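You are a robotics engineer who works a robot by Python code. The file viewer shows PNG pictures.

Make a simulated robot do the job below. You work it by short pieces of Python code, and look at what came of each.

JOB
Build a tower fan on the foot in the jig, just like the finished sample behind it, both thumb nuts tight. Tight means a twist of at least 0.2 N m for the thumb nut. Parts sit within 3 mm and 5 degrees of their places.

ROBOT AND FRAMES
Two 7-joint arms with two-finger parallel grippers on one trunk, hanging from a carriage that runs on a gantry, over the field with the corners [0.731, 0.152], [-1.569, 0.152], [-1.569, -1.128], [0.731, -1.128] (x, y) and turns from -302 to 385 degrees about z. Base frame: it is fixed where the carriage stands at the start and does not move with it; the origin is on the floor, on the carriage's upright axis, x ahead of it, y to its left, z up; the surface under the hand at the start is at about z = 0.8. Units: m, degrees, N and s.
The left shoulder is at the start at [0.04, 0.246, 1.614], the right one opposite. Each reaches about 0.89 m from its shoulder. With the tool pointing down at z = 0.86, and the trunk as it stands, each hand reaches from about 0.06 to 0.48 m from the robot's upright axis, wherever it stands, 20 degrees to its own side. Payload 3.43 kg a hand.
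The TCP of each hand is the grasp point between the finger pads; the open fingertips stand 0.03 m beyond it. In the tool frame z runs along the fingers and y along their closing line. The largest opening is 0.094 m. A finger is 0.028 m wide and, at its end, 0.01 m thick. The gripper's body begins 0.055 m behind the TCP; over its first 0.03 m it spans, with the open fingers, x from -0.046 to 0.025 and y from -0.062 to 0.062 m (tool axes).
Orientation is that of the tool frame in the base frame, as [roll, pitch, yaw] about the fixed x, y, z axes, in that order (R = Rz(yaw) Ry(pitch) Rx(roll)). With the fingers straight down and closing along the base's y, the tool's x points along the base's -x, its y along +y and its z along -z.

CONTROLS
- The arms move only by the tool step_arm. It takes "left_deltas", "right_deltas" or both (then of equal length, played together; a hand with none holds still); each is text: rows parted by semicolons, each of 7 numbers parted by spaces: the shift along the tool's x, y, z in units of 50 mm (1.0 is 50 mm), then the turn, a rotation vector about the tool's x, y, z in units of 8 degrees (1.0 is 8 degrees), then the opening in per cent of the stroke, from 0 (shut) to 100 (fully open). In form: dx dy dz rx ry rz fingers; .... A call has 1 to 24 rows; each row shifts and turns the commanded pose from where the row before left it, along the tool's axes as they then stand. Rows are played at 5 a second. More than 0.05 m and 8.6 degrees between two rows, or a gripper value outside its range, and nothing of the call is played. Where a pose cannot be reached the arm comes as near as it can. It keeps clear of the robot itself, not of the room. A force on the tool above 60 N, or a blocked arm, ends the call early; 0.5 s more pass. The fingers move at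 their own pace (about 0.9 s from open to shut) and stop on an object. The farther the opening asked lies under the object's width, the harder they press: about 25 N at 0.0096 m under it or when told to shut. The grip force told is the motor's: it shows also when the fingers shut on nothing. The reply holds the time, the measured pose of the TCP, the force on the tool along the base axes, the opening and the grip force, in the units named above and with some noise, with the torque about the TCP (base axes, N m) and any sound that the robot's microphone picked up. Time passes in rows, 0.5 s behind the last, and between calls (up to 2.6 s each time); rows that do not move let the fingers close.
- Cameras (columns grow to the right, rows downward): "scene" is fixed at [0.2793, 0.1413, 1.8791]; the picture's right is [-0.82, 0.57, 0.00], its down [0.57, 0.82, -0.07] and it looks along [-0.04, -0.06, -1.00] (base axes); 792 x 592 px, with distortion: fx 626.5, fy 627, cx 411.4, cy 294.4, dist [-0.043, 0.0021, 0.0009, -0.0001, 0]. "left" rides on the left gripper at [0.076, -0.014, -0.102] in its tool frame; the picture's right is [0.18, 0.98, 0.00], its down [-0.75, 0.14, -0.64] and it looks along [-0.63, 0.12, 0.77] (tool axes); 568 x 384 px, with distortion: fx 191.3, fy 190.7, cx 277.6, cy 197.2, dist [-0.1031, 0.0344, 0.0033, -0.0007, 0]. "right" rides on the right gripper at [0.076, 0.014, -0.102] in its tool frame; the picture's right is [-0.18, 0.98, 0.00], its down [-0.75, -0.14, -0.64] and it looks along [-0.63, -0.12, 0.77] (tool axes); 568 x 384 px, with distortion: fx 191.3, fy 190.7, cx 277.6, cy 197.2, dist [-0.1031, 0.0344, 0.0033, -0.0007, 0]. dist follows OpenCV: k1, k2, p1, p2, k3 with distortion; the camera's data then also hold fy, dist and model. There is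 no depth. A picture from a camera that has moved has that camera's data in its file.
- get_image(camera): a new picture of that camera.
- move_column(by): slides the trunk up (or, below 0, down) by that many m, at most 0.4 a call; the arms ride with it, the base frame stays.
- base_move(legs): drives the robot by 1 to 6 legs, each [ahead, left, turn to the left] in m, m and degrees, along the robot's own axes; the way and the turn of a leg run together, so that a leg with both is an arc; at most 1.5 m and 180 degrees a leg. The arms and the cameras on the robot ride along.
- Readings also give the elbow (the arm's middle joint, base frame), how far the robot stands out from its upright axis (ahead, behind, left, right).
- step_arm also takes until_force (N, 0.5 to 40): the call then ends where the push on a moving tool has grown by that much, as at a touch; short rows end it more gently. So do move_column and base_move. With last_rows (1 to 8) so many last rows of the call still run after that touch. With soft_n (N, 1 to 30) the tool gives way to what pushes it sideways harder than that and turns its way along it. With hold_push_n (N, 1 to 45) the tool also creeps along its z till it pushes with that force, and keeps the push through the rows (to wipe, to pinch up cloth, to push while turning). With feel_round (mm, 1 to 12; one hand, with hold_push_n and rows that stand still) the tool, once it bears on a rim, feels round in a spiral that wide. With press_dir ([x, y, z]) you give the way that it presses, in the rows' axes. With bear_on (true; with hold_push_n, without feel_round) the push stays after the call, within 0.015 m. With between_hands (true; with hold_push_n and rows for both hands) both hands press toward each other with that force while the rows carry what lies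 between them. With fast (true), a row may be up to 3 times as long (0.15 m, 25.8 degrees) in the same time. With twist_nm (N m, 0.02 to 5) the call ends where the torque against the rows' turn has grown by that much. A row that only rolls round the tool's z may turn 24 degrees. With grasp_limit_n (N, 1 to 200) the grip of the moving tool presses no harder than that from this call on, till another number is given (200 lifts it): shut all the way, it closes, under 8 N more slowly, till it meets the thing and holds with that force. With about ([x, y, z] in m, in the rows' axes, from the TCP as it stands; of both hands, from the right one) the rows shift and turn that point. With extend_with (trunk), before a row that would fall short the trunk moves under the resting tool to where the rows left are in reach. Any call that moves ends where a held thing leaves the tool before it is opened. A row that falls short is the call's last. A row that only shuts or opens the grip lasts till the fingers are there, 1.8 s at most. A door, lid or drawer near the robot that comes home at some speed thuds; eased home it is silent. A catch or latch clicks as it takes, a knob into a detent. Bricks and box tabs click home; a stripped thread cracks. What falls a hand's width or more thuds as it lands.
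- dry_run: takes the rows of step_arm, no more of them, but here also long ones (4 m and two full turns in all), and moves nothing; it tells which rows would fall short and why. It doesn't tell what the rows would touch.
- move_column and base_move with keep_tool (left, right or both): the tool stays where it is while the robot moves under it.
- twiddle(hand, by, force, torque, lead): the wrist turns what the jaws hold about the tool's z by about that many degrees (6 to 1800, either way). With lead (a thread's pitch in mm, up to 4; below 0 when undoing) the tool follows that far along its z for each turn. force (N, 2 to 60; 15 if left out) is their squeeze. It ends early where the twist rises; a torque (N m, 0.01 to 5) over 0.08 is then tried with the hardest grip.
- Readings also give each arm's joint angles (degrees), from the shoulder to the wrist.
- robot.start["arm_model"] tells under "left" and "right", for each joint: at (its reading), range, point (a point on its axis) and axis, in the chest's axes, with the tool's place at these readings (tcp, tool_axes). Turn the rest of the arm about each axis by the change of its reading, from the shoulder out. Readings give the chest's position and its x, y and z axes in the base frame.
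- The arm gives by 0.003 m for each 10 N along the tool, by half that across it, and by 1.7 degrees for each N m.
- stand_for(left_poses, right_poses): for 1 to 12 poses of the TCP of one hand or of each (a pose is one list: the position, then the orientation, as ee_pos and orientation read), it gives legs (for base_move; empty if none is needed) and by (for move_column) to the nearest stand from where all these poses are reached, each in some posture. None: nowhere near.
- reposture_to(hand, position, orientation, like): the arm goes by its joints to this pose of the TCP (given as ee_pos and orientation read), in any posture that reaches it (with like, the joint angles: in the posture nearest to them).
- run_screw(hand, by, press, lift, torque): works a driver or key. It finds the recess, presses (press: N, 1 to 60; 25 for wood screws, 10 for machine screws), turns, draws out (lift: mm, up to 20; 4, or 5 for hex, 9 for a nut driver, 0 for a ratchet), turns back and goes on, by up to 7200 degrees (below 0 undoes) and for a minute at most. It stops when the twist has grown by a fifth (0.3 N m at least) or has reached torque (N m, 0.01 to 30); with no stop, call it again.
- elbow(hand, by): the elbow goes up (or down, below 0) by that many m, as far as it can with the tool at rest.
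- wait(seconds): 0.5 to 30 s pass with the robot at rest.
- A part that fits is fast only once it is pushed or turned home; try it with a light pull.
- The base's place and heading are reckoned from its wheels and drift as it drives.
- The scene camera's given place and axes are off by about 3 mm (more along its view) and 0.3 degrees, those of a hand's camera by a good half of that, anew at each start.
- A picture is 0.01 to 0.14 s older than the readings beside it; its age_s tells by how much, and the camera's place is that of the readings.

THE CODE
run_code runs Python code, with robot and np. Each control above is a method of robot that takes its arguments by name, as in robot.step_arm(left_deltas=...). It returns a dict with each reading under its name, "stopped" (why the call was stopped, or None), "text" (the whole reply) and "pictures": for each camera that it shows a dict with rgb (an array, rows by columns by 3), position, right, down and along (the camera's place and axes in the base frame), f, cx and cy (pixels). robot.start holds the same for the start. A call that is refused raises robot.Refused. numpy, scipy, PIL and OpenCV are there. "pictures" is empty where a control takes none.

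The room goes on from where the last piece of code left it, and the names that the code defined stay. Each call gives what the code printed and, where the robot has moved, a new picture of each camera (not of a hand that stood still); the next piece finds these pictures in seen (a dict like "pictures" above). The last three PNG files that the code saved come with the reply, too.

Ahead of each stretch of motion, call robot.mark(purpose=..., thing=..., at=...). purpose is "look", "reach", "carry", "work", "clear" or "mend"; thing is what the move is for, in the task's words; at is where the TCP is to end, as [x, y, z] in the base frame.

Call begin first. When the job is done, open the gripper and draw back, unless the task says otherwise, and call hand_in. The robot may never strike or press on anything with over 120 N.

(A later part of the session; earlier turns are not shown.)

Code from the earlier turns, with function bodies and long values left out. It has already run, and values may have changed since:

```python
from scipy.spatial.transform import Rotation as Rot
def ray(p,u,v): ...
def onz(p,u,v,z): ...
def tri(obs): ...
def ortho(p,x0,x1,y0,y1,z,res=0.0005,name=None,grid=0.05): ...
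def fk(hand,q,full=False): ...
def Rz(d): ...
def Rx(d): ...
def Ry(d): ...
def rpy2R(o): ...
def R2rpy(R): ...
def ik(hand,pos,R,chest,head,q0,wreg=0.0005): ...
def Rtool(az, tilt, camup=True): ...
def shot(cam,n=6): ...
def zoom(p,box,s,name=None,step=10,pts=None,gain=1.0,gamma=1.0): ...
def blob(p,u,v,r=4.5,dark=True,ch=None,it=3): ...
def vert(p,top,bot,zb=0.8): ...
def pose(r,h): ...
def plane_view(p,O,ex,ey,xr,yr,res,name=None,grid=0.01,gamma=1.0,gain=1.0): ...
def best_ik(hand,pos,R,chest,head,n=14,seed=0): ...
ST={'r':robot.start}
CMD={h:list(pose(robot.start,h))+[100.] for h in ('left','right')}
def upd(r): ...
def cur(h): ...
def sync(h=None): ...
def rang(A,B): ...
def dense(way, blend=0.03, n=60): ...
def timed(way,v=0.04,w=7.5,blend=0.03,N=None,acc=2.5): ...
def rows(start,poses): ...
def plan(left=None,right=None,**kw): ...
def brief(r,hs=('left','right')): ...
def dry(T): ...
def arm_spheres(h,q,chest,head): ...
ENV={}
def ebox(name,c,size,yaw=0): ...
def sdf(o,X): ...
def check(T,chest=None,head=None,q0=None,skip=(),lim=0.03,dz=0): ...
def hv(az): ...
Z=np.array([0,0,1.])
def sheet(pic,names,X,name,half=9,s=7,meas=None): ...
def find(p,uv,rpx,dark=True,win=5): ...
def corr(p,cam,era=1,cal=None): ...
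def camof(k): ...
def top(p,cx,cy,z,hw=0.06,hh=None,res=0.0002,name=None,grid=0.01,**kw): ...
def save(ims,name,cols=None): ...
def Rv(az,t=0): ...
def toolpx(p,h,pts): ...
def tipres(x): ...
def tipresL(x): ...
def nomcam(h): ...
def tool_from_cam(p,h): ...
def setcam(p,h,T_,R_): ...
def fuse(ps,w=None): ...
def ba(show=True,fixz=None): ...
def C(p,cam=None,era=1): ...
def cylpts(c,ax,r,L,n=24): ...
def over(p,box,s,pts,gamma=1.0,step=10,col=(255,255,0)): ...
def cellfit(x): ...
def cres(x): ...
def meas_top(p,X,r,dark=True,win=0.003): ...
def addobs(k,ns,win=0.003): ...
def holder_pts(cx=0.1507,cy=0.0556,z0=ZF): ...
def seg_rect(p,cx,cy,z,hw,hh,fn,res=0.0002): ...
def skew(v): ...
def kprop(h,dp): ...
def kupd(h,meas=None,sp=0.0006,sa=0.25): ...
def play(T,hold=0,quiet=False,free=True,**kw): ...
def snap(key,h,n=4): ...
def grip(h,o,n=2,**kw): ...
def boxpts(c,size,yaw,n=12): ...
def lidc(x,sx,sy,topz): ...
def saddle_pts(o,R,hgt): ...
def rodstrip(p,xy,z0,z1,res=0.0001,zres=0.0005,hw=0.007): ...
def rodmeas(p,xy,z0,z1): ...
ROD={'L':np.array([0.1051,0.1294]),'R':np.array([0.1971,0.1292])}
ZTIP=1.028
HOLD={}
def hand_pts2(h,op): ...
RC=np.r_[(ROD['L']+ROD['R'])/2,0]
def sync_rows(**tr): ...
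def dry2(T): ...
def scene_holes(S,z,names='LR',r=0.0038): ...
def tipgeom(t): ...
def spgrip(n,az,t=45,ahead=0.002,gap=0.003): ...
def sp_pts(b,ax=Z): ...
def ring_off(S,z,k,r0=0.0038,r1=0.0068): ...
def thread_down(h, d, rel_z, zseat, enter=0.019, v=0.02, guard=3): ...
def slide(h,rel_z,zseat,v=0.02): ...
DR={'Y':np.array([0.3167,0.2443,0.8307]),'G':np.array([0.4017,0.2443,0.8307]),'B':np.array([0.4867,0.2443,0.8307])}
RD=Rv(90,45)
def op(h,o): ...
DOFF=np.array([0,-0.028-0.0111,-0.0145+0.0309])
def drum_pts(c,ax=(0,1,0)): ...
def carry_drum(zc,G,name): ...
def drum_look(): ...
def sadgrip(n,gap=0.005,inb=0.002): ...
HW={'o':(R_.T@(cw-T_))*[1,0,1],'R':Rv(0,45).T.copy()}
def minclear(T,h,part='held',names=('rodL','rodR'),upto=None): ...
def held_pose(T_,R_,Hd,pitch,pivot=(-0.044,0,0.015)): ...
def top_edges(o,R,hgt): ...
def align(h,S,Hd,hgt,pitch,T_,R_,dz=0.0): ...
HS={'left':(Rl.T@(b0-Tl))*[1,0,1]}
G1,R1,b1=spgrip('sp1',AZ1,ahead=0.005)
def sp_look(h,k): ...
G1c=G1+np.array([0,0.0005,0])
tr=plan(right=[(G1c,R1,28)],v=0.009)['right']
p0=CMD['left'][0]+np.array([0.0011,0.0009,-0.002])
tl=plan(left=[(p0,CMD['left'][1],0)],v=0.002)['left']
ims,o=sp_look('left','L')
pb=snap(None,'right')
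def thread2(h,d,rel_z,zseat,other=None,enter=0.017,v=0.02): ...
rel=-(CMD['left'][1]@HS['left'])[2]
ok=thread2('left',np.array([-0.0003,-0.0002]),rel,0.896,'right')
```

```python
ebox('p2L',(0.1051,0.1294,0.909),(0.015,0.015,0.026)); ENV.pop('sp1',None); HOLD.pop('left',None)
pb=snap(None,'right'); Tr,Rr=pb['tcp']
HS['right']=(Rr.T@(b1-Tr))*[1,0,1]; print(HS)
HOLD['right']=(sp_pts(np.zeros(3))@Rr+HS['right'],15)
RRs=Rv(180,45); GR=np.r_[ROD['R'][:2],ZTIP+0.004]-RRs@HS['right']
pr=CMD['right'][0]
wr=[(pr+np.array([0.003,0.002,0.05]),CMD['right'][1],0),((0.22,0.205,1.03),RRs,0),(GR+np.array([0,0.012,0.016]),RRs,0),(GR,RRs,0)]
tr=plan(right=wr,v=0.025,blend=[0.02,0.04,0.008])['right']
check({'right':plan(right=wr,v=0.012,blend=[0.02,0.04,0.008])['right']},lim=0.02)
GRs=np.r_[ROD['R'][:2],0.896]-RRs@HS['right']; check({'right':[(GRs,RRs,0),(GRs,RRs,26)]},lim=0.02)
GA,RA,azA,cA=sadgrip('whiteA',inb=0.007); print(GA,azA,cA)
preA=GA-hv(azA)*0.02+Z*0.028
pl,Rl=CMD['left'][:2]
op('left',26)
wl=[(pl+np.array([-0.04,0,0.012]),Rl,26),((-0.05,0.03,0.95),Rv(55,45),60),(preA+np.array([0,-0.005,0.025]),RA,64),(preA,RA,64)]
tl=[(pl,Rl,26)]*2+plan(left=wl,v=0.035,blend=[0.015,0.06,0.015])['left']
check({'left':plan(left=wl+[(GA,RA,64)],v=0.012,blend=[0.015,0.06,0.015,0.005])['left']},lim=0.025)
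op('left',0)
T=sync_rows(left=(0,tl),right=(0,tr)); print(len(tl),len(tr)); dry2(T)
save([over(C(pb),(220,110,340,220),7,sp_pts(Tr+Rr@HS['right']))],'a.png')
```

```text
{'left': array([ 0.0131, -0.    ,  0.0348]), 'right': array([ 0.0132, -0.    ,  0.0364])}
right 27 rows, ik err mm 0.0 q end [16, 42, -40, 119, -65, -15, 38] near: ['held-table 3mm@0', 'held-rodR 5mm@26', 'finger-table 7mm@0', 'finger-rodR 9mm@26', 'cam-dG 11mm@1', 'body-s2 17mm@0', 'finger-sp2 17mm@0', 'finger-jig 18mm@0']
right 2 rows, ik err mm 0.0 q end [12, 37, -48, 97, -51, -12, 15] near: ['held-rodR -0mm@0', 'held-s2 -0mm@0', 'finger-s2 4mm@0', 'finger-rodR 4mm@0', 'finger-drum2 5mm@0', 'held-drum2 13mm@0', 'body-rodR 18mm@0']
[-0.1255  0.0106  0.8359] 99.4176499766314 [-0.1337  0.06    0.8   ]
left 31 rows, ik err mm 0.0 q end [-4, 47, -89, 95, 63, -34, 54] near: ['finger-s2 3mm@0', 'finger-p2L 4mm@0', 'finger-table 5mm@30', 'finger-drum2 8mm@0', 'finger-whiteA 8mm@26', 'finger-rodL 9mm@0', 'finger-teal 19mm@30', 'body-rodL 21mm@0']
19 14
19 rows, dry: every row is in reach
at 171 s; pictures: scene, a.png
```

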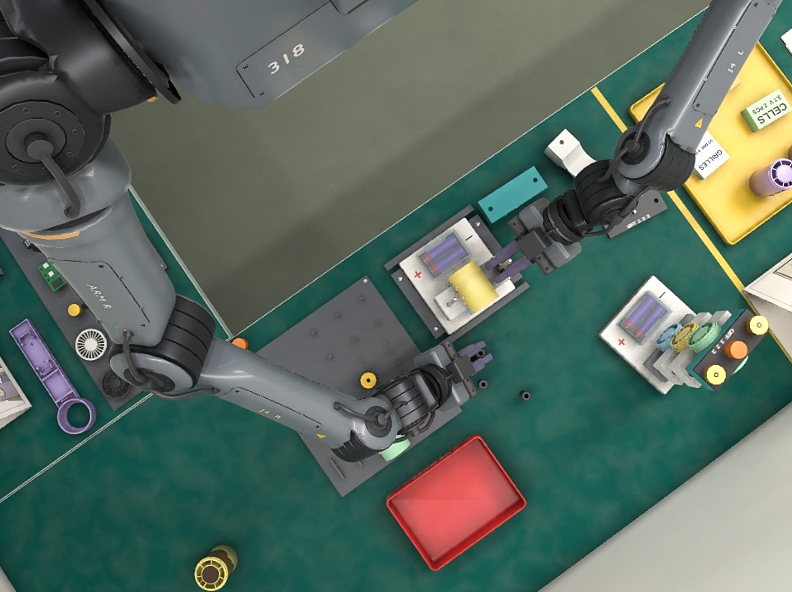

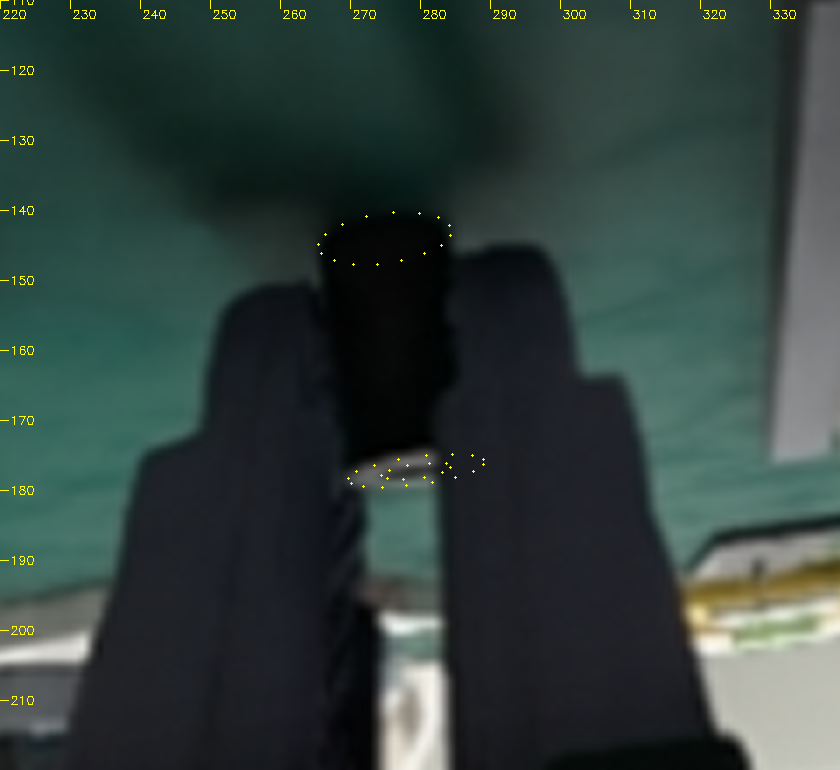

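```python
T=sync_rows(left=(0,tl),right=(2,plan(right=wr,v=0.02,blend=[0.02,0.04,0.008])['right']))
robot.mark(purpose='carry',thing='spacer for the right rod; left hand reaches for the second white saddle',at=[float(x) for x in GR])
play(T)
ims,o=sp_look('right','R'); pa=snap(None,'left')
oA=cA; RsA=Rz(azA)
save(ims+[over(C(pa),(205,60,355,200),5,saddle_pts(oA,RsA,0.034))],'a.png',2)
```

```text
t 175.5 stopped: None | base [0.1561, -0.2015, 90.8] chest [0.1565, -0.2002, 1.4665]
  left [-0.1213 -0.008   0.8646] err mm [0.9 1.1 0.7] deg [-0.01  0.07  0.35] F [0.4, 0.2, 0.3] M [0.03, 0.01, -0.01] open 0.0602 grip 0.3 q [-6.0, 49.2, -90.0, 101.2, 68.4, -34.4, 48.8]
  right [0.2121 0.1292 1.0704] err mm [-1.4  0.   3.3] deg [ 0.07 -0.3  -0.07] F [-0.1, 0.1, 1.3] M [0.01, -0.03, -0.02] open 0.0132 grip 24.7 q [16.1, 41.8, -39.6, 119.4, -65.5, -16.0, 39.0]
  >> left joints allow a turn about the tool's z of: [230.0, -130.0] | right joints allow a turn about the tool's z of: [130.0, -220.0]
spacer base - rod mm [-0.87 -0.1   6.7 ]
scene hole R off mm [-2.56  2.  ] dia 9.4
at 176 s; pictures: scene, right, left, a.png
```

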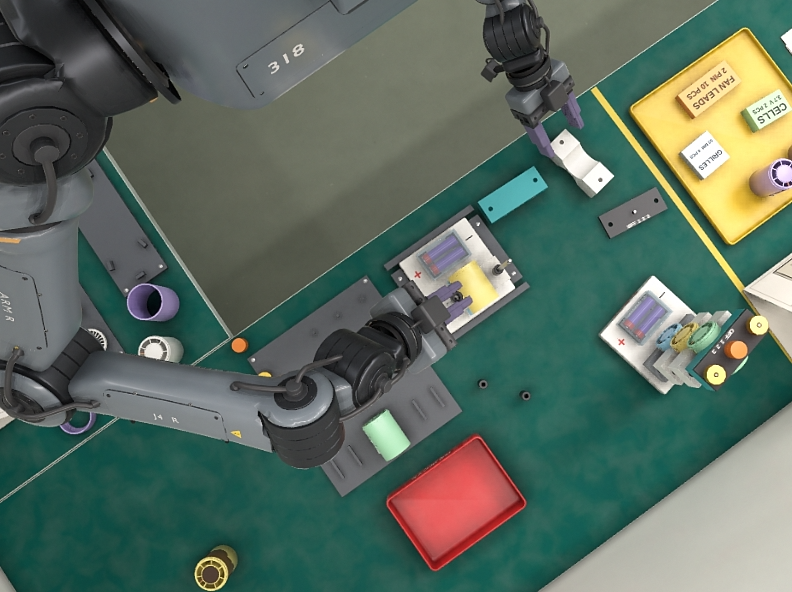

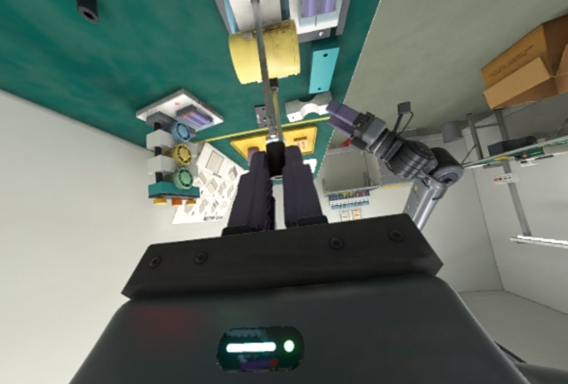

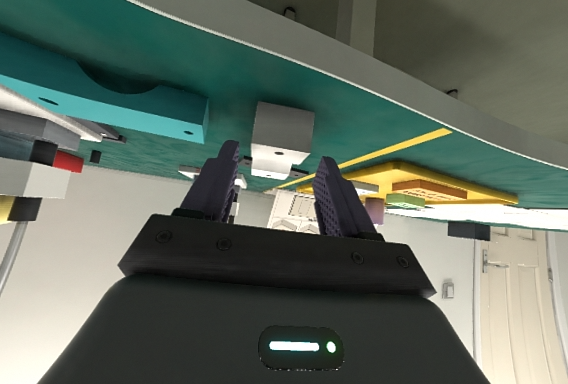

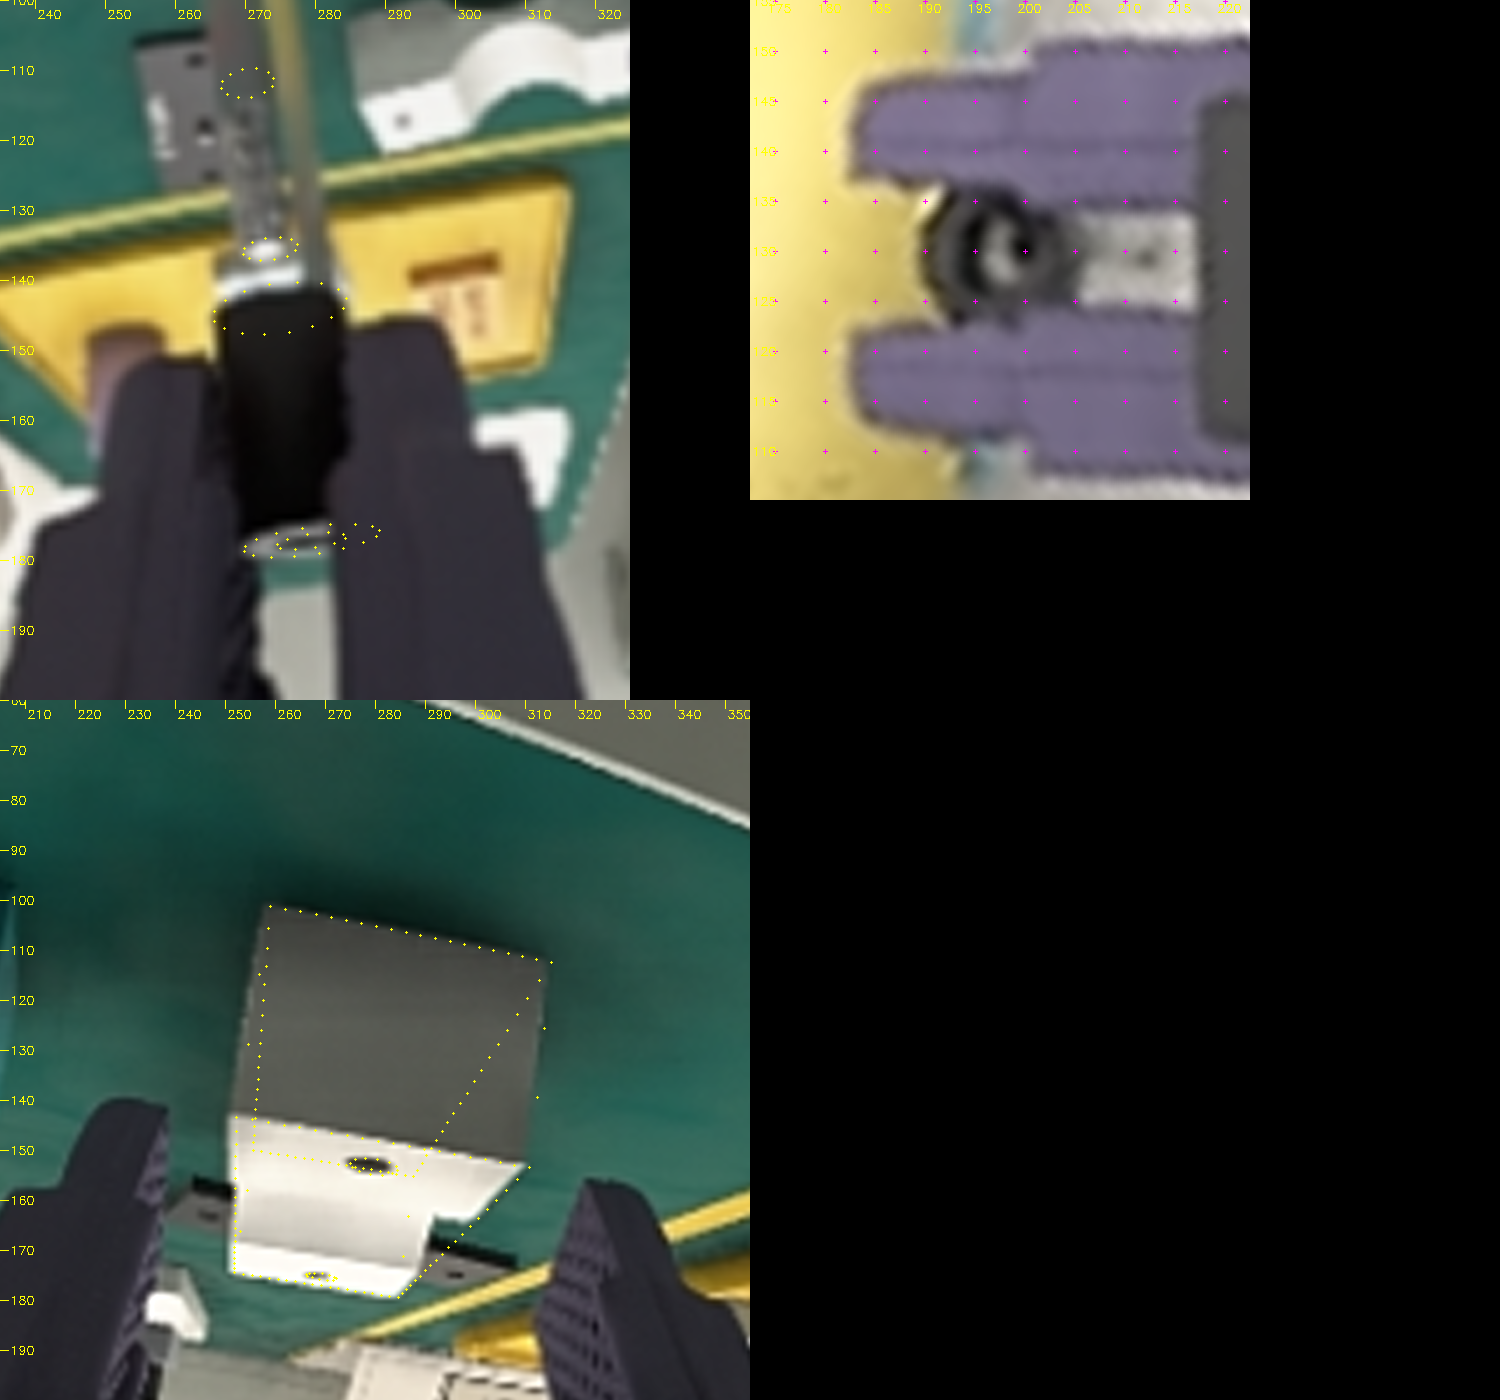

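```python
GAc=GA+np.array([0.0005,0,0])
tl=plan(left=[(GAc,RA,64)],v=0.011)['left']
p0=CMD['right'][0]+np.array([0.0005,0.0005,-0.004])
tr=plan(right=[(p0,CMD['right'][1],0)],v=0.002)['right']
play(sync_rows(left=(0,tl),right=(0,tr)),free=False)
ims,o=sp_look('right','R'); pa=snap(None,'left')
save(ims+[over(C(pa),(215,100,345,220),5,saddle_pts(oA,RsA,0.034))],'a.png',3)
```

```text
t 177.2 stopped: None | base [0.1561, -0.2015, 90.8] chest [0.1564, -0.2002, 1.4665]
  left [-0.1252  0.0107  0.8349] err mm [-0.2  0.1 -1. ] deg [-0.01  0.07  0.35] F [-1.1, -0.4, 0.1] M [0.01, -0.01, -0.02] open 0.0602 grip 0.1 q [-4.4, 46.7, -88.2, 94.4, 62.5, -33.9, 54.2]
  right [0.2129 0.1291 1.0644] err mm [-0.2 -0.6 -0.8] deg [ 0.08 -0.28 -0.07] F [0.1, -0.5, 0.4] M [0.0, 0.02, 0.0] open 0.0132 grip 25.7 q [15.9, 41.8, -39.7, 118.7, -65.2, -15.9, 38.2]
  >> left joints allow a turn about the tool's z of: [240.0, -170.0] | right joints allow a turn about the tool's z of: [140.0, -210.0]
spacer base - rod mm [-0.33  0.13  1.85]
scene hole R off mm [-2.96 -1.09] dia 8.5
at 177 s; pictures: scene, right, left, a.png
```

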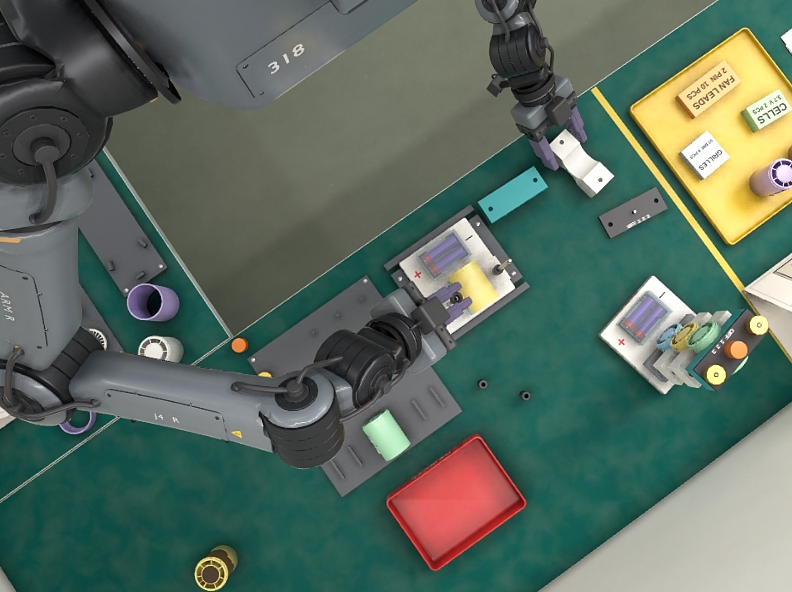

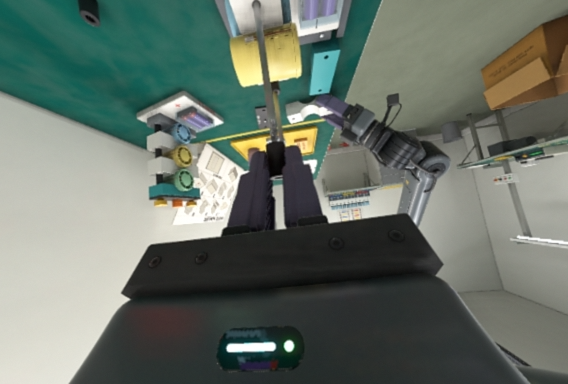

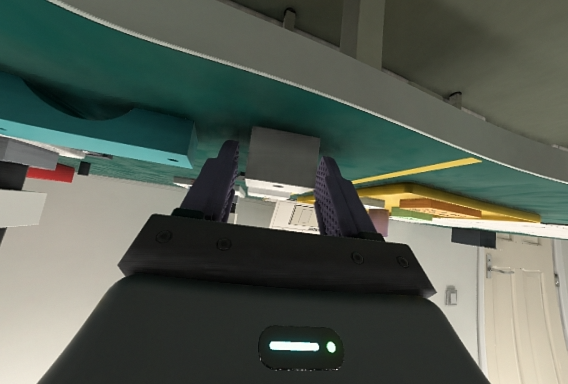

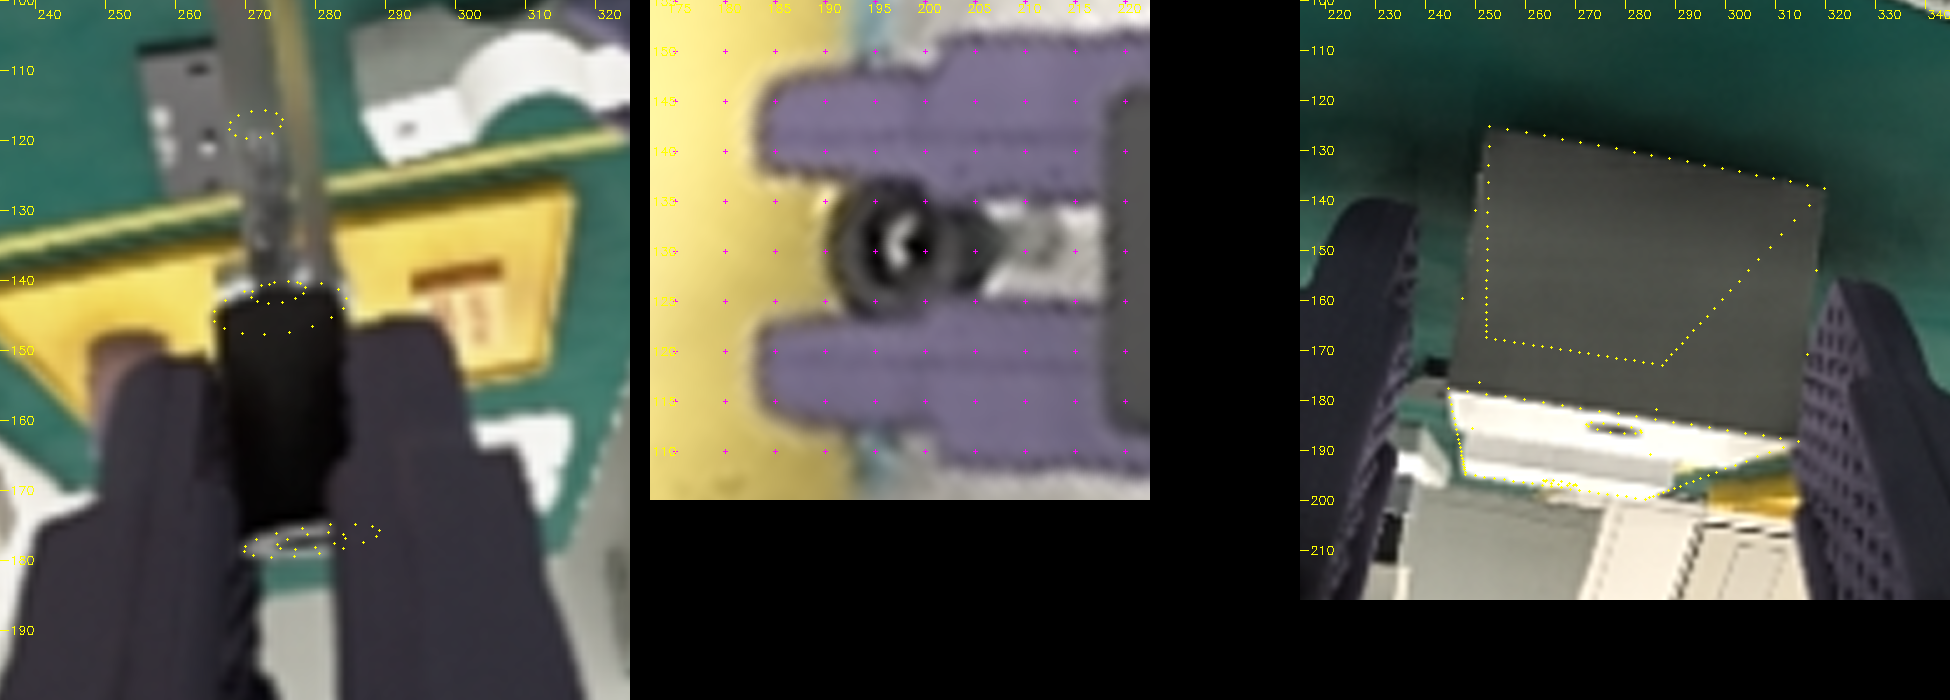

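```python
rel=-(CMD['right'][1]@HS['right'])[2]; print(rel)
robot.mark(purpose='carry',thing='spacer onto the right rod',at=[float(CMD['right'][0][0]),float(CMD['right'][0][1]),0.896+float(rel)])
ok=thread2('right',np.array([0.0001,0.0002]),rel,0.896,'left'); print(ok)
brief(ST['r'],['left'])
pa=snap(None,'left'); Tl,Rl=pa['tcp']
HW2={'o':(Rl.T@(oA-Tl))*[1,0,1],'R':Rl.T@RsA}; print(Rl.T@(oA-Tl),HW2)
HW2['R']=HW['R'].copy()
save([over(C(pa),(215,100,345,220),6,saddle_pts(Tl+Rl@HW2['o'],Rl@HW2['R'],0.034))],'a.png')
```

```text
0.03510729309930855
t 180.6 stopped: None | base [0.1561, -0.2015, 90.8] chest [0.1564, -0.2003, 1.4664]
  right [0.2123 0.1303 0.9412] err mm [-0.9  0.4  0.1] deg [ 0.08 -0.28 -0.07] F [-0.6, -0.1, -0.4] M [0.0, 0.01, 0.04] open 0.0132 grip 24.9 q [10.7, 36.6, -45.3, 98.6, -52.9, -13.7, 16.1]
  >> right joints allow a turn about the tool's z of: [170.0, -210.0]
t 182.2 stopped: stopped in row 5 (right hand): the force on the tool changed by as much as was asked; the commanded pose now lies on the row's line, as far along as the tool got | base [0.1561, -0.2015, 90.8] chest [0.1565, -0.2002, 1.4664]
  right [0.2127 0.1304 0.9309] err mm [-0.5  0.5  0. ] deg [ 0.08 -0.28 -0.07] F [0.5, 0.4, 1.4] M [-0.03, 0.04, -0.02] open 0.0132 grip 25.1 q [10.6, 36.0, -45.8, 96.9, -52.2, -13.3, 14.7]
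  >> right joints allow a turn about the tool's z of: [170.0, -210.0] | stopped in row 5 (right hand): the force on the tool changed by as much as was asked; the commanded pose now lies on the row's line, as far along as the tool got
underside at 0.8958, expected 0.8960
True
t 182.2 stopped: stopped in row 5 (right hand): the force on the tool changed by as much as was asked; the commanded pose now lies on the row's line, as far along as the tool got | base [0.1561, -0.2015, 90.8] chest [0.1565, -0.2002, 1.4664]
  left [-0.126   0.012   0.8348] err mm [-1.   1.4 -1.1] deg [-0.02  0.14  0.02] F [0.3, 0.2, 0.0] M [-0.01, 0.03, -0.01] open 0.0477 grip 25.4 q [-4.6, 46.5, -88.1, 94.2, 62.9, -33.8, 53.8]
  >> right joints allow a turn about the tool's z of: [170.0, -210.0] | stopped in row 5 (right hand): the force on the tool changed by as much as was asked; the commanded pose now lies on the row's line, as far along as the tool got
[-0.0099  0.0001  0.0601] {'o': array([-0.0099,  0.    ,  0.0601]), 'R': array([[-0.7069,  0.0007, -0.7073],
       [-0.0007,  1.    ,  0.0018],
       [ 0.7073,  0.0018, -0.7069]])}
at 182 s; pictures: scene, right, left, a.png
```

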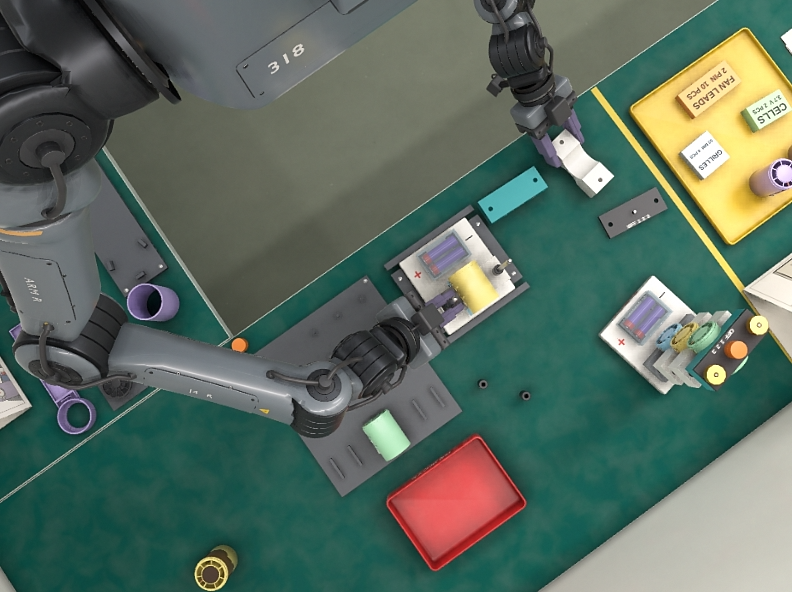

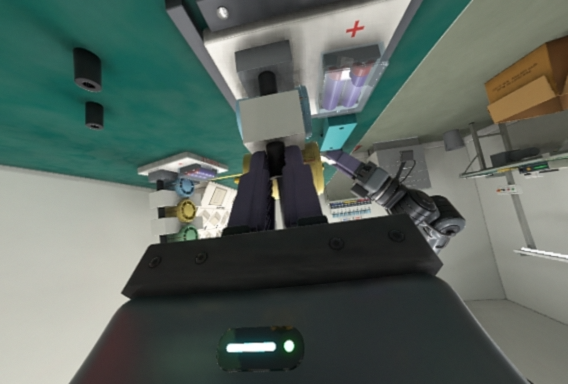

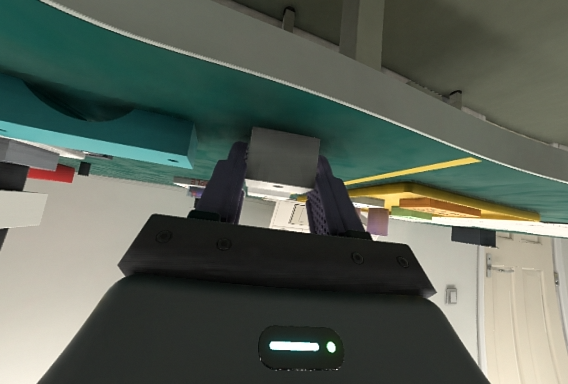

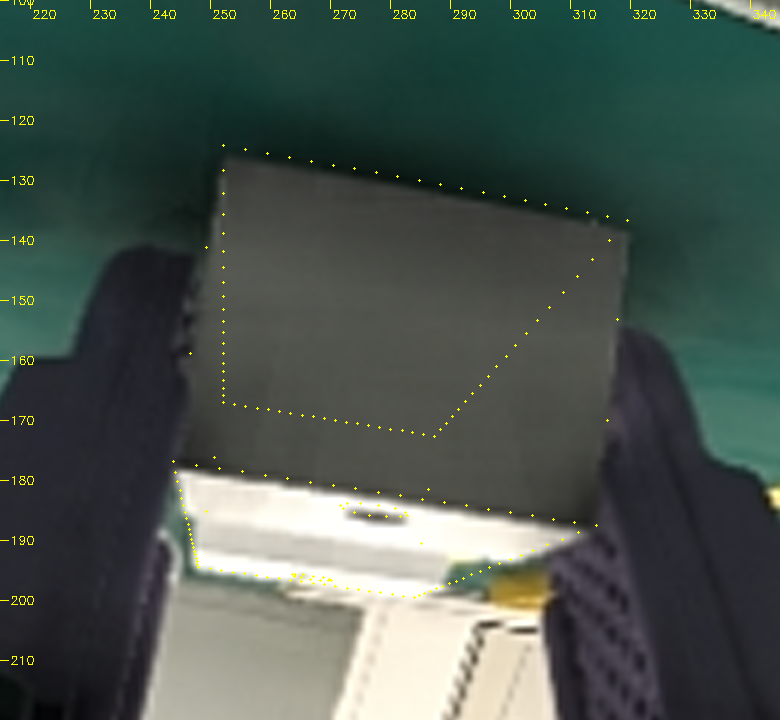

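```python
ebox('p2R',(0.1971,0.1292,0.909),(0.015,0.015,0.026)); HOLD.pop('right',None)
pl,Rl=CMD['left'][:2]
GA2=pl+Z*0.0055-hv(azA)*0.001
tl=[(pl,Rl,57)]*3+[(pl+(GA2-pl)*s,Rl,57) for s in (0.5,1,1)]+[(GA2,Rl,0)]*5
GG=DR['G']+DOFF; preG=GG+np.array([0,-0.03,0.016])
pr,Rr=CMD['right'][:2]
op('right',26)
wr=[(pr+np.array([0.04,0,0.012]),Rr,26),((0.36,0.13,0.925),Rv(115,45),60),(preG+np.array([0,-0.005,0.02]),RD,70),(preG,RD,70)]
tr=[(pr,Rr,26)]*2+plan(right=wr,v=0.035,blend=[0.015,0.05,0.012])['right']
check({'right':plan(right=wr+[(GG,RD,70)],v=0.012,blend=[0.015,0.05,0.012,0.005])['right']},lim=0.025)
op('right',0)
T=sync_rows(left=(0,tl),right=(0,tr)); print(len(tl),len(tr)); ok=dry2(T)
```

```text
right 25 rows, ik err mm 0.0 q end [-17, 23, -26, 91, 15, -26, 26] near: ['finger-p2R 4mm@0', 'finger-s2 5mm@0', 'finger-dG 6mm@21', 'finger-rodR 9mm@0', 'finger-drum2 9mm@0', 'finger-plate 11mm@24', 'finger-table 16mm@24', 'body-rodR 22mm@0', 'finger-nut0 24mm@20']
11 18
18 rows, dry: every row is in reach
at 182 s; pictures: scene
```

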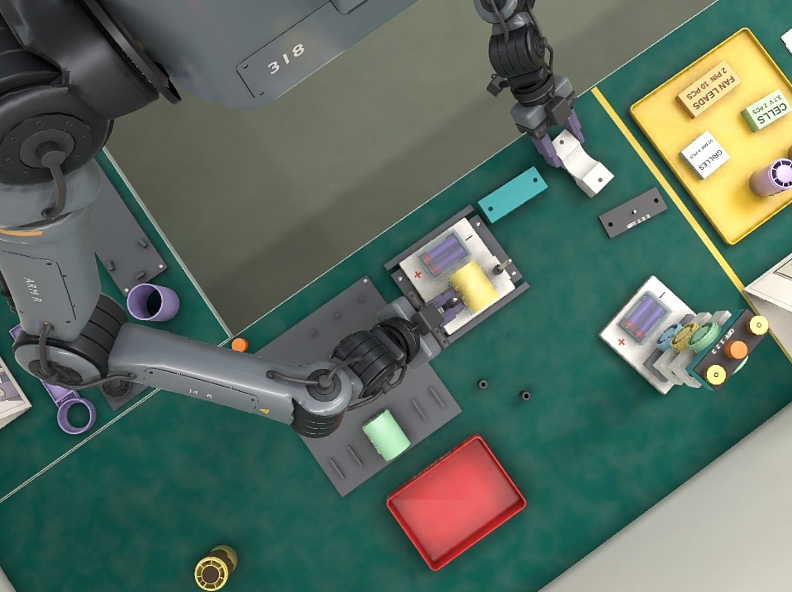

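```python
robot.mark(purpose='mend',thing='grip on the second white saddle; right hand reaches for the green drum',at=[float(x) for x in GA2])
play(T)
pa=snap(None,'left'); Tl,Rl=pa['tcp']; pb=snap(None,'right')
HW2['o']=(Rl.T@(oA-Tl))*[1,0,1]; print(Rl.T@(oA-Tl))
save([over(C(pa),(215,100,345,220),6,saddle_pts(Tl+Rl@HW2['o'],Rl@HW2['R'],0.034)),over(C(pb),(200,90,380,240),5,drum_pts(DR['G']))],'a.png')
```

```text
t 187.1 stopped: None | base [0.1561, -0.2015, 90.8] chest [0.1564, -0.2002, 1.4665]
  left [-0.1257  0.0095  0.8413] err mm [-0.8 -0.1 -0.1] deg [-0.12  0.12  0.32] F [-0.3, 0.7, -0.7] M [-0.07, 0.02, -0.05] open 0.0477 grip 24.9 q [-4.8, 47.2, -88.0, 95.6, 63.4, -34.0, 53.1]
  right [0.403  0.1731 0.8646] err mm [ 1.3 -2.1  1.5] deg [ 0.1  -0.21 -0.01] F [1.0, -0.5, 0.7] M [-0.03, 0.0, 0.02] open 0.0653 grip 0.1 q [-22.5, 25.1, -26.0, 97.4, 17.8, -27.6, 24.6]
  >> left joints allow a turn about the tool's z of: [240.0, -170.0] | right joints allow a turn about the tool's z of: [130.0, -270.0]
[-0.007  -0.0006  0.0654]
at 187 s; pictures: scene, right, left, a.png
```

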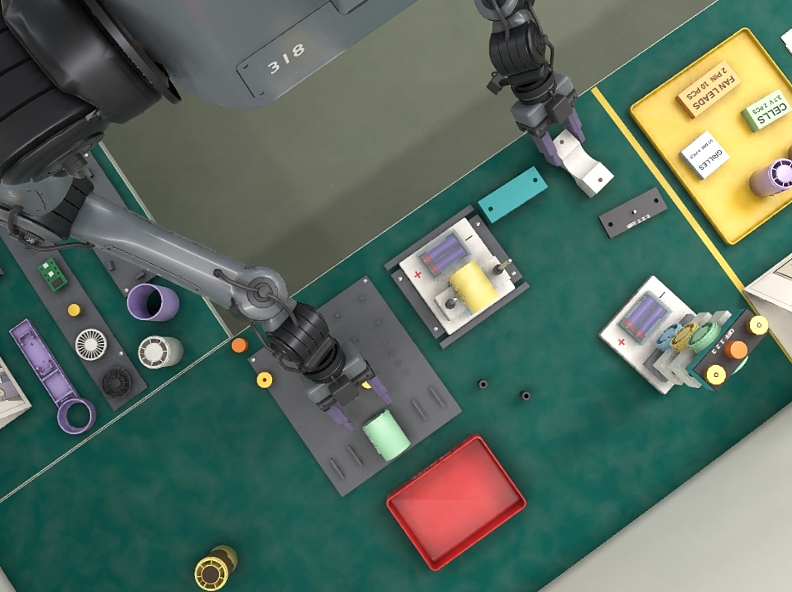

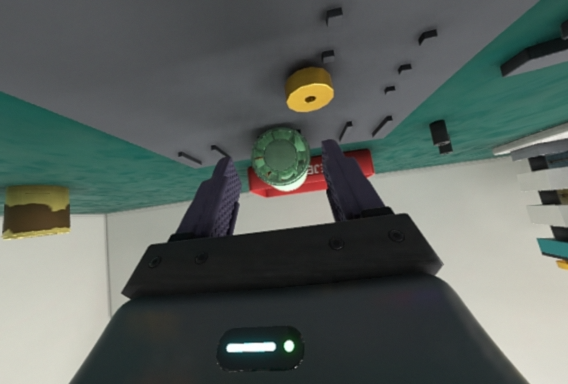

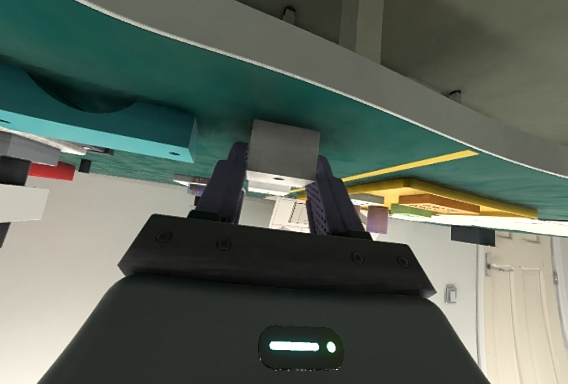

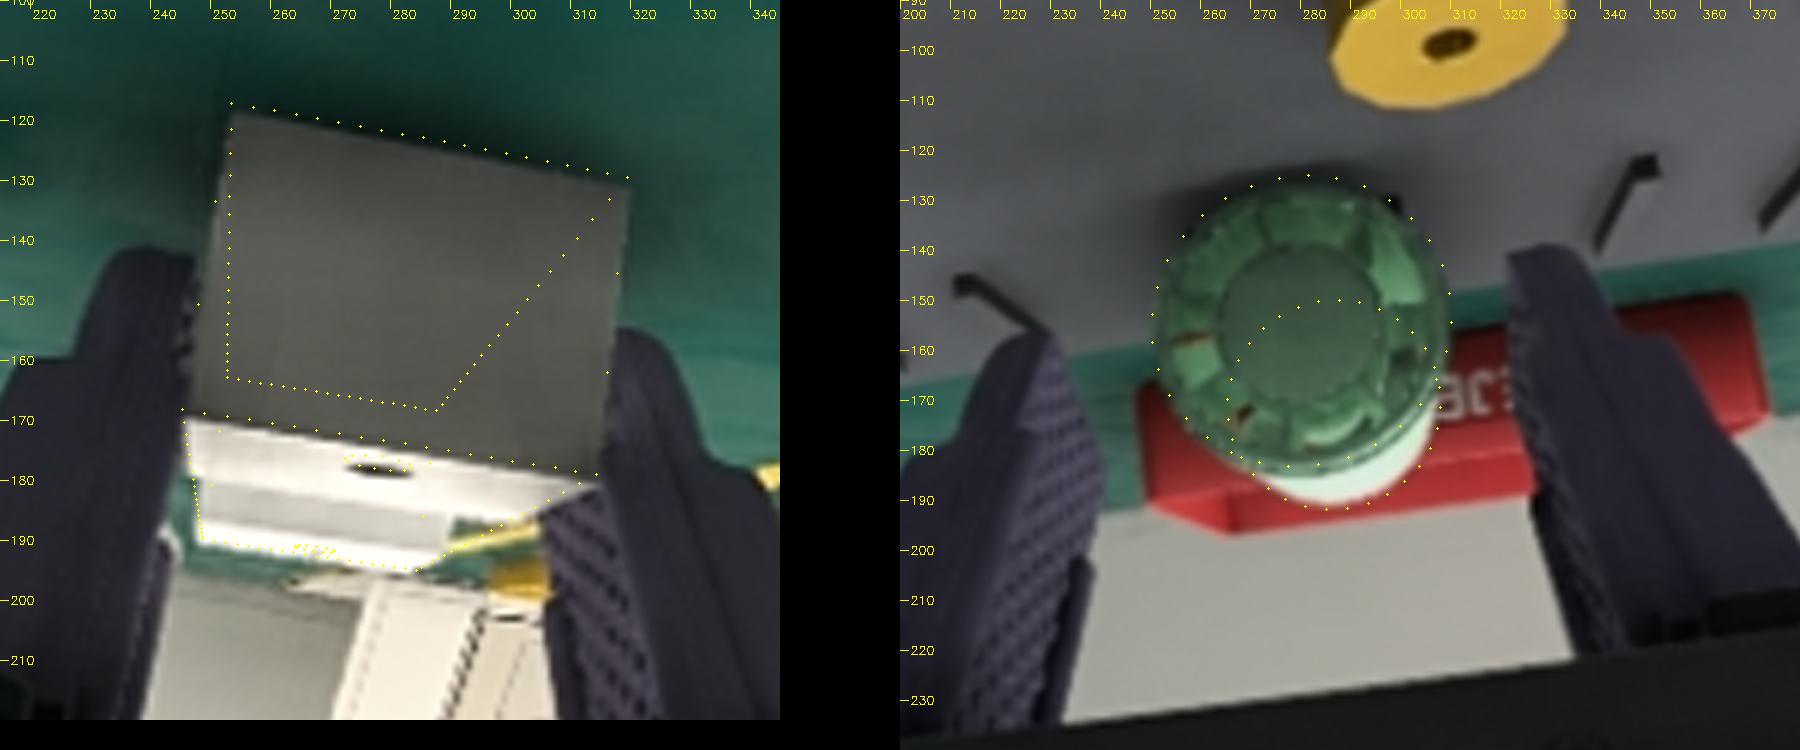

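```python
pl,Rl=CMD['left'][:2]
GA3=pl-Z*0.005-hv(azA)*0.005
tl=[(pl,Rl,57)]*3+[(pl+(GA3-pl)*s,Rl,57) for s in (0.5,1,1)]+[(GA3,Rl,0)]*4
tr=plan(right=[(GG,RD,70)],v=0.008)['right']
T=sync_rows(left=(0,tl),right=(0,tr))
robot.mark(purpose='mend',thing='grip on the second white saddle; right hand reaches for the green drum',at=[float(x) for x in GA3])
play(T)
pa=snap(None,'left'); Tl,Rl=pa['tcp']; pb=snap(None,'right')
HW2['o']=(Rl.T@(oA-Tl))*[1,0,1]; print(Rl.T@(oA-Tl))
save([over(C(pa),(215,100,345,220),6,saddle_pts(Tl+Rl@HW2['o'],Rl@HW2['R'],0.034)),over(C(pb),(200,90,380,240),5,drum_pts(DR['G']))],'a.png')
```

```text
t 189.3 stopped: None | base [0.1561, -0.2015, 90.8] chest [0.1565, -0.2002, 1.4665]
  left [-0.1244  0.0045  0.8359] err mm [ 0.  -0.1 -0.5] deg [0.08 0.15 0.21] F [-0.3, -0.6, -0.4] M [-0.01, -0.02, 0.0] open 0.0438 grip 24.9 q [-5.3, 46.5, -88.1, 94.4, 63.6, -33.3, 53.5]
  right [0.4004 0.2076 0.8461] err mm [-1.3  2.4 -1. ] deg [ 0.   -0.21 -0.01] F [-0.3, 0.5, -0.5] M [0.01, 0.0, -0.02] open 0.0653 grip 0.0 q [-16.8, 22.6, -26.0, 90.4, 15.3, -26.5, 25.2]
  >> left_mean force: [0.06, 0.28, 0.35] | right_mean force: [-0.08, -0.23, 0.0] | left joints allow a turn about the tool's z of: [240.0, -170.0] | right joints allow a turn about the tool's z of: [120.0, -280.0]
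[-0.0143 -0.0003  0.0655]
at 189 s; pictures: scene, right, left, a.png
```

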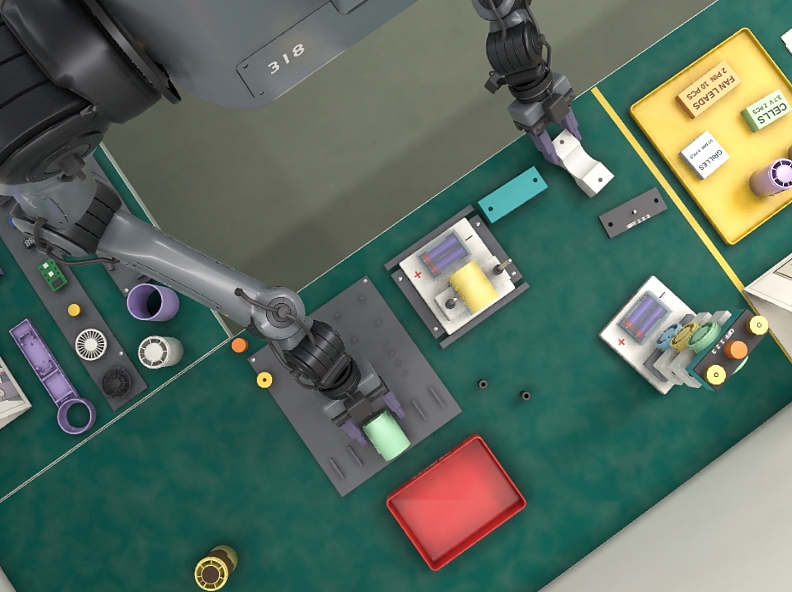

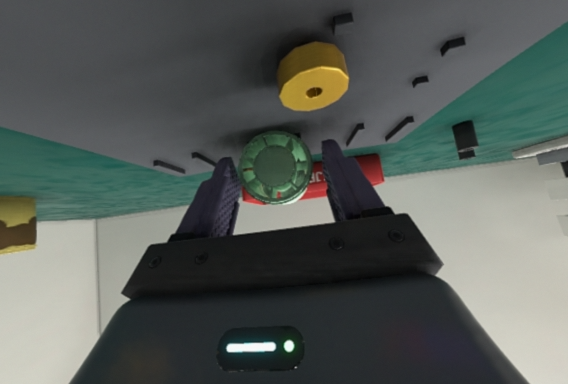

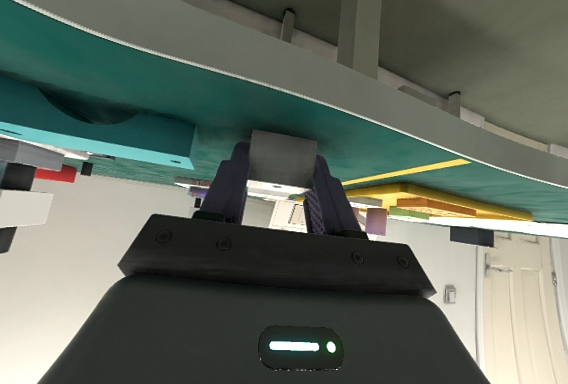

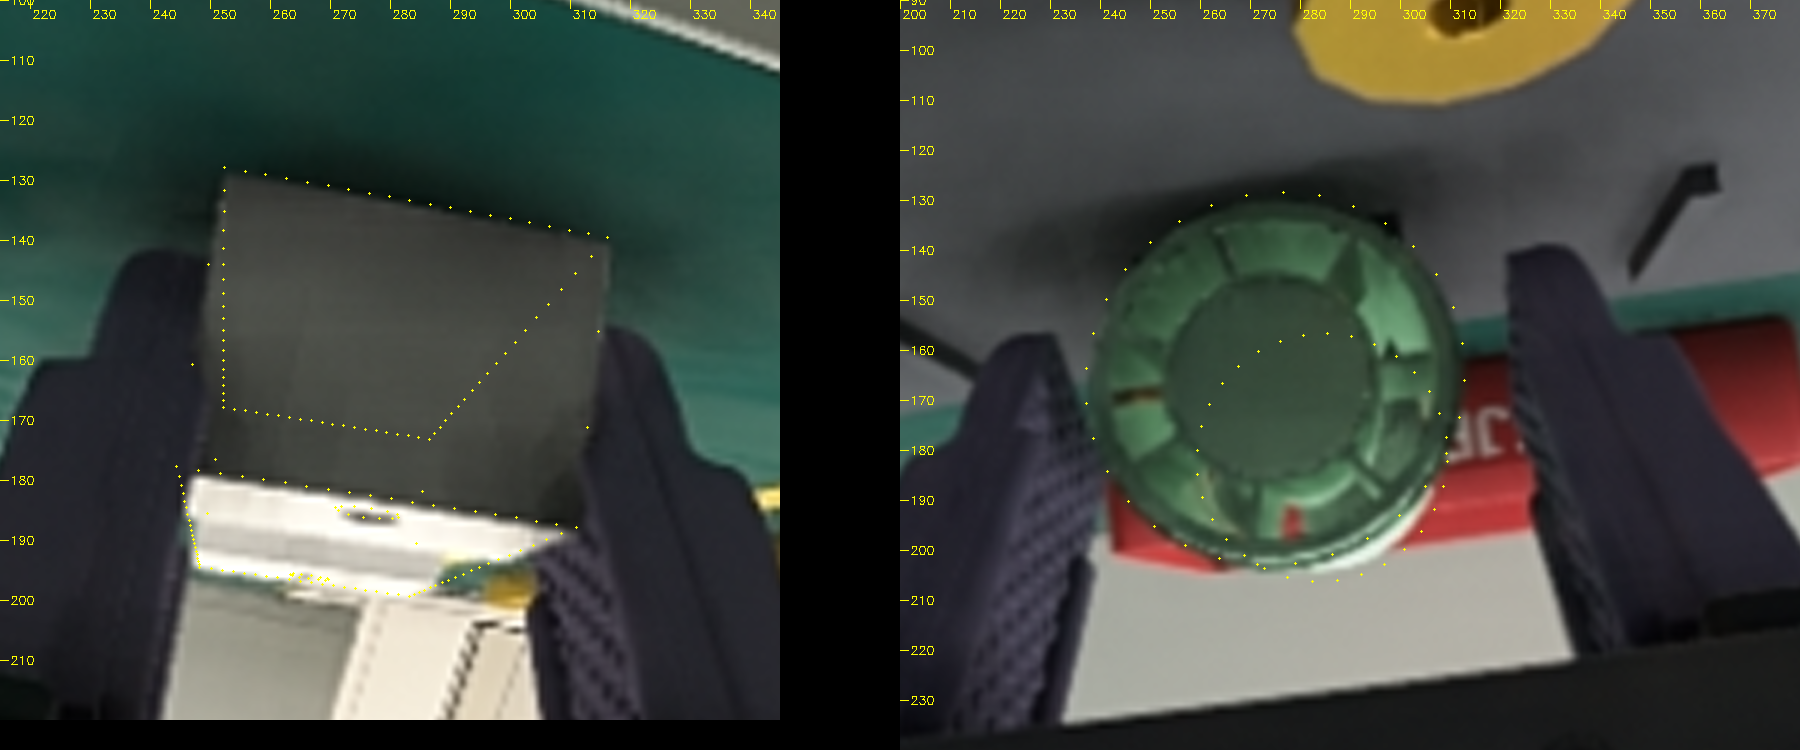

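```python
ENV.pop('whiteA',None)
HOLD['left']=(saddle_pts(HW2['o'],HW2['R'],0.034),47)
Rt=Rv(-0.12,47.2)
o_,R_=held_pose(np.zeros(3),Rt,HW2,2.2,pivot=(-0.058,0,0.015))
Gt=np.r_[RC[:2],ZTIP+0.006]-o_; print(Gt,np.degrees(Rot.from_matrix(R_).as_euler('xyz')))
pl,Rl=CMD['left'][:2]
wl=[(pl+Z*0.06,Rl,0),((-0.09,0.04,1.07),Rv(60,46),0),(Gt+np.array([-0.03,-0.01,0.018]),Rt,0),(Gt,Rt,0)]
bl=[0.03,0.06,0.015]
tl=plan(left=wl,v=0.03,w=6,blend=bl)['left']
check({'left':plan(left=wl,v=0.012,w=3,blend=bl)['left']},lim=0.025)
pr=CMD['right'][0]+np.array([0.001,0,0])
T=sync_rows(left=(0,tl),right=(0,[(pr,CMD['right'][1],70)]+[(pr,CMD['right'][1],0)]*3))
if dry2(T):
    robot.mark(purpose='carry',thing='second white saddle',at=[float(x) for x in Gt])
    play(T)
S=shot('scene',6); pa=snap(None,'left'); T_,R_=pa['tcp']
o2,R2=held_pose(T_,R_,HW2,2.2,pivot=(-0.058,0,0.015))
Gn,Rn,tg=align('left',S,HW2,0.034,2.2,T_,R_)
save([top(C(S),0.151,0.13,o2[2]+0.034,0.075,0.04),over(C(pa),(230,100,330,210),7,top_edges(o2,R2,0.034))],'a.png',2)
```

```text
[0.0939 0.1294 1.0703] [ 0.    0.   -0.12]
left 45 rows, ik err mm 0.0 q end [42, 53, -75, 120, -42, -5, 44] near: ['held-table 4mm@0', 'finger-table 9mm@0', 'held-rodL 10mm@44', 'held-rodR 14mm@43', 'finger-rodL 22mm@44']
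22 rows, dry: every row is in reach
t 194.1 stopped: None | base [0.1561, -0.2015, 90.8] chest [0.1568, -0.2002, 1.4633]
  left [0.0937 0.13   1.0697] err mm [-0.2  0.6 -0.6] deg [0.   0.4  0.12] F [-0.9, 0.2, -0.1] M [0.0, 0.04, 0.01] open 0.0438 grip 25.0 q [42.8, 53.2, -75.5, 120.0, -42.0, -5.4, 44.9]
  right [0.4012 0.2063 0.8462] err mm [-1.   0.1 -0.4] deg [-0.01 -0.21 -0.02] F [-0.4, 0.5, -0.3] M [-0.04, 0.02, -0.03] open 0.0519 grip 25.2 q [-17.0, 22.9, -25.8, 90.9, 15.1, -26.6, 25.4]
  >> left joints allow a turn about the tool's z of: [220.0, -130.0] | right joints allow a turn about the tool's z of: [120.0, -280.0]
hole offsets mm {'L': array([-0.79, -0.08]), 'R': array([-0.58, -0.38])} z 1.0676 1.0672
turn [ 0.02 -0.26  0.19]
at 194 s; pictures: scene, right, left, a.png
```

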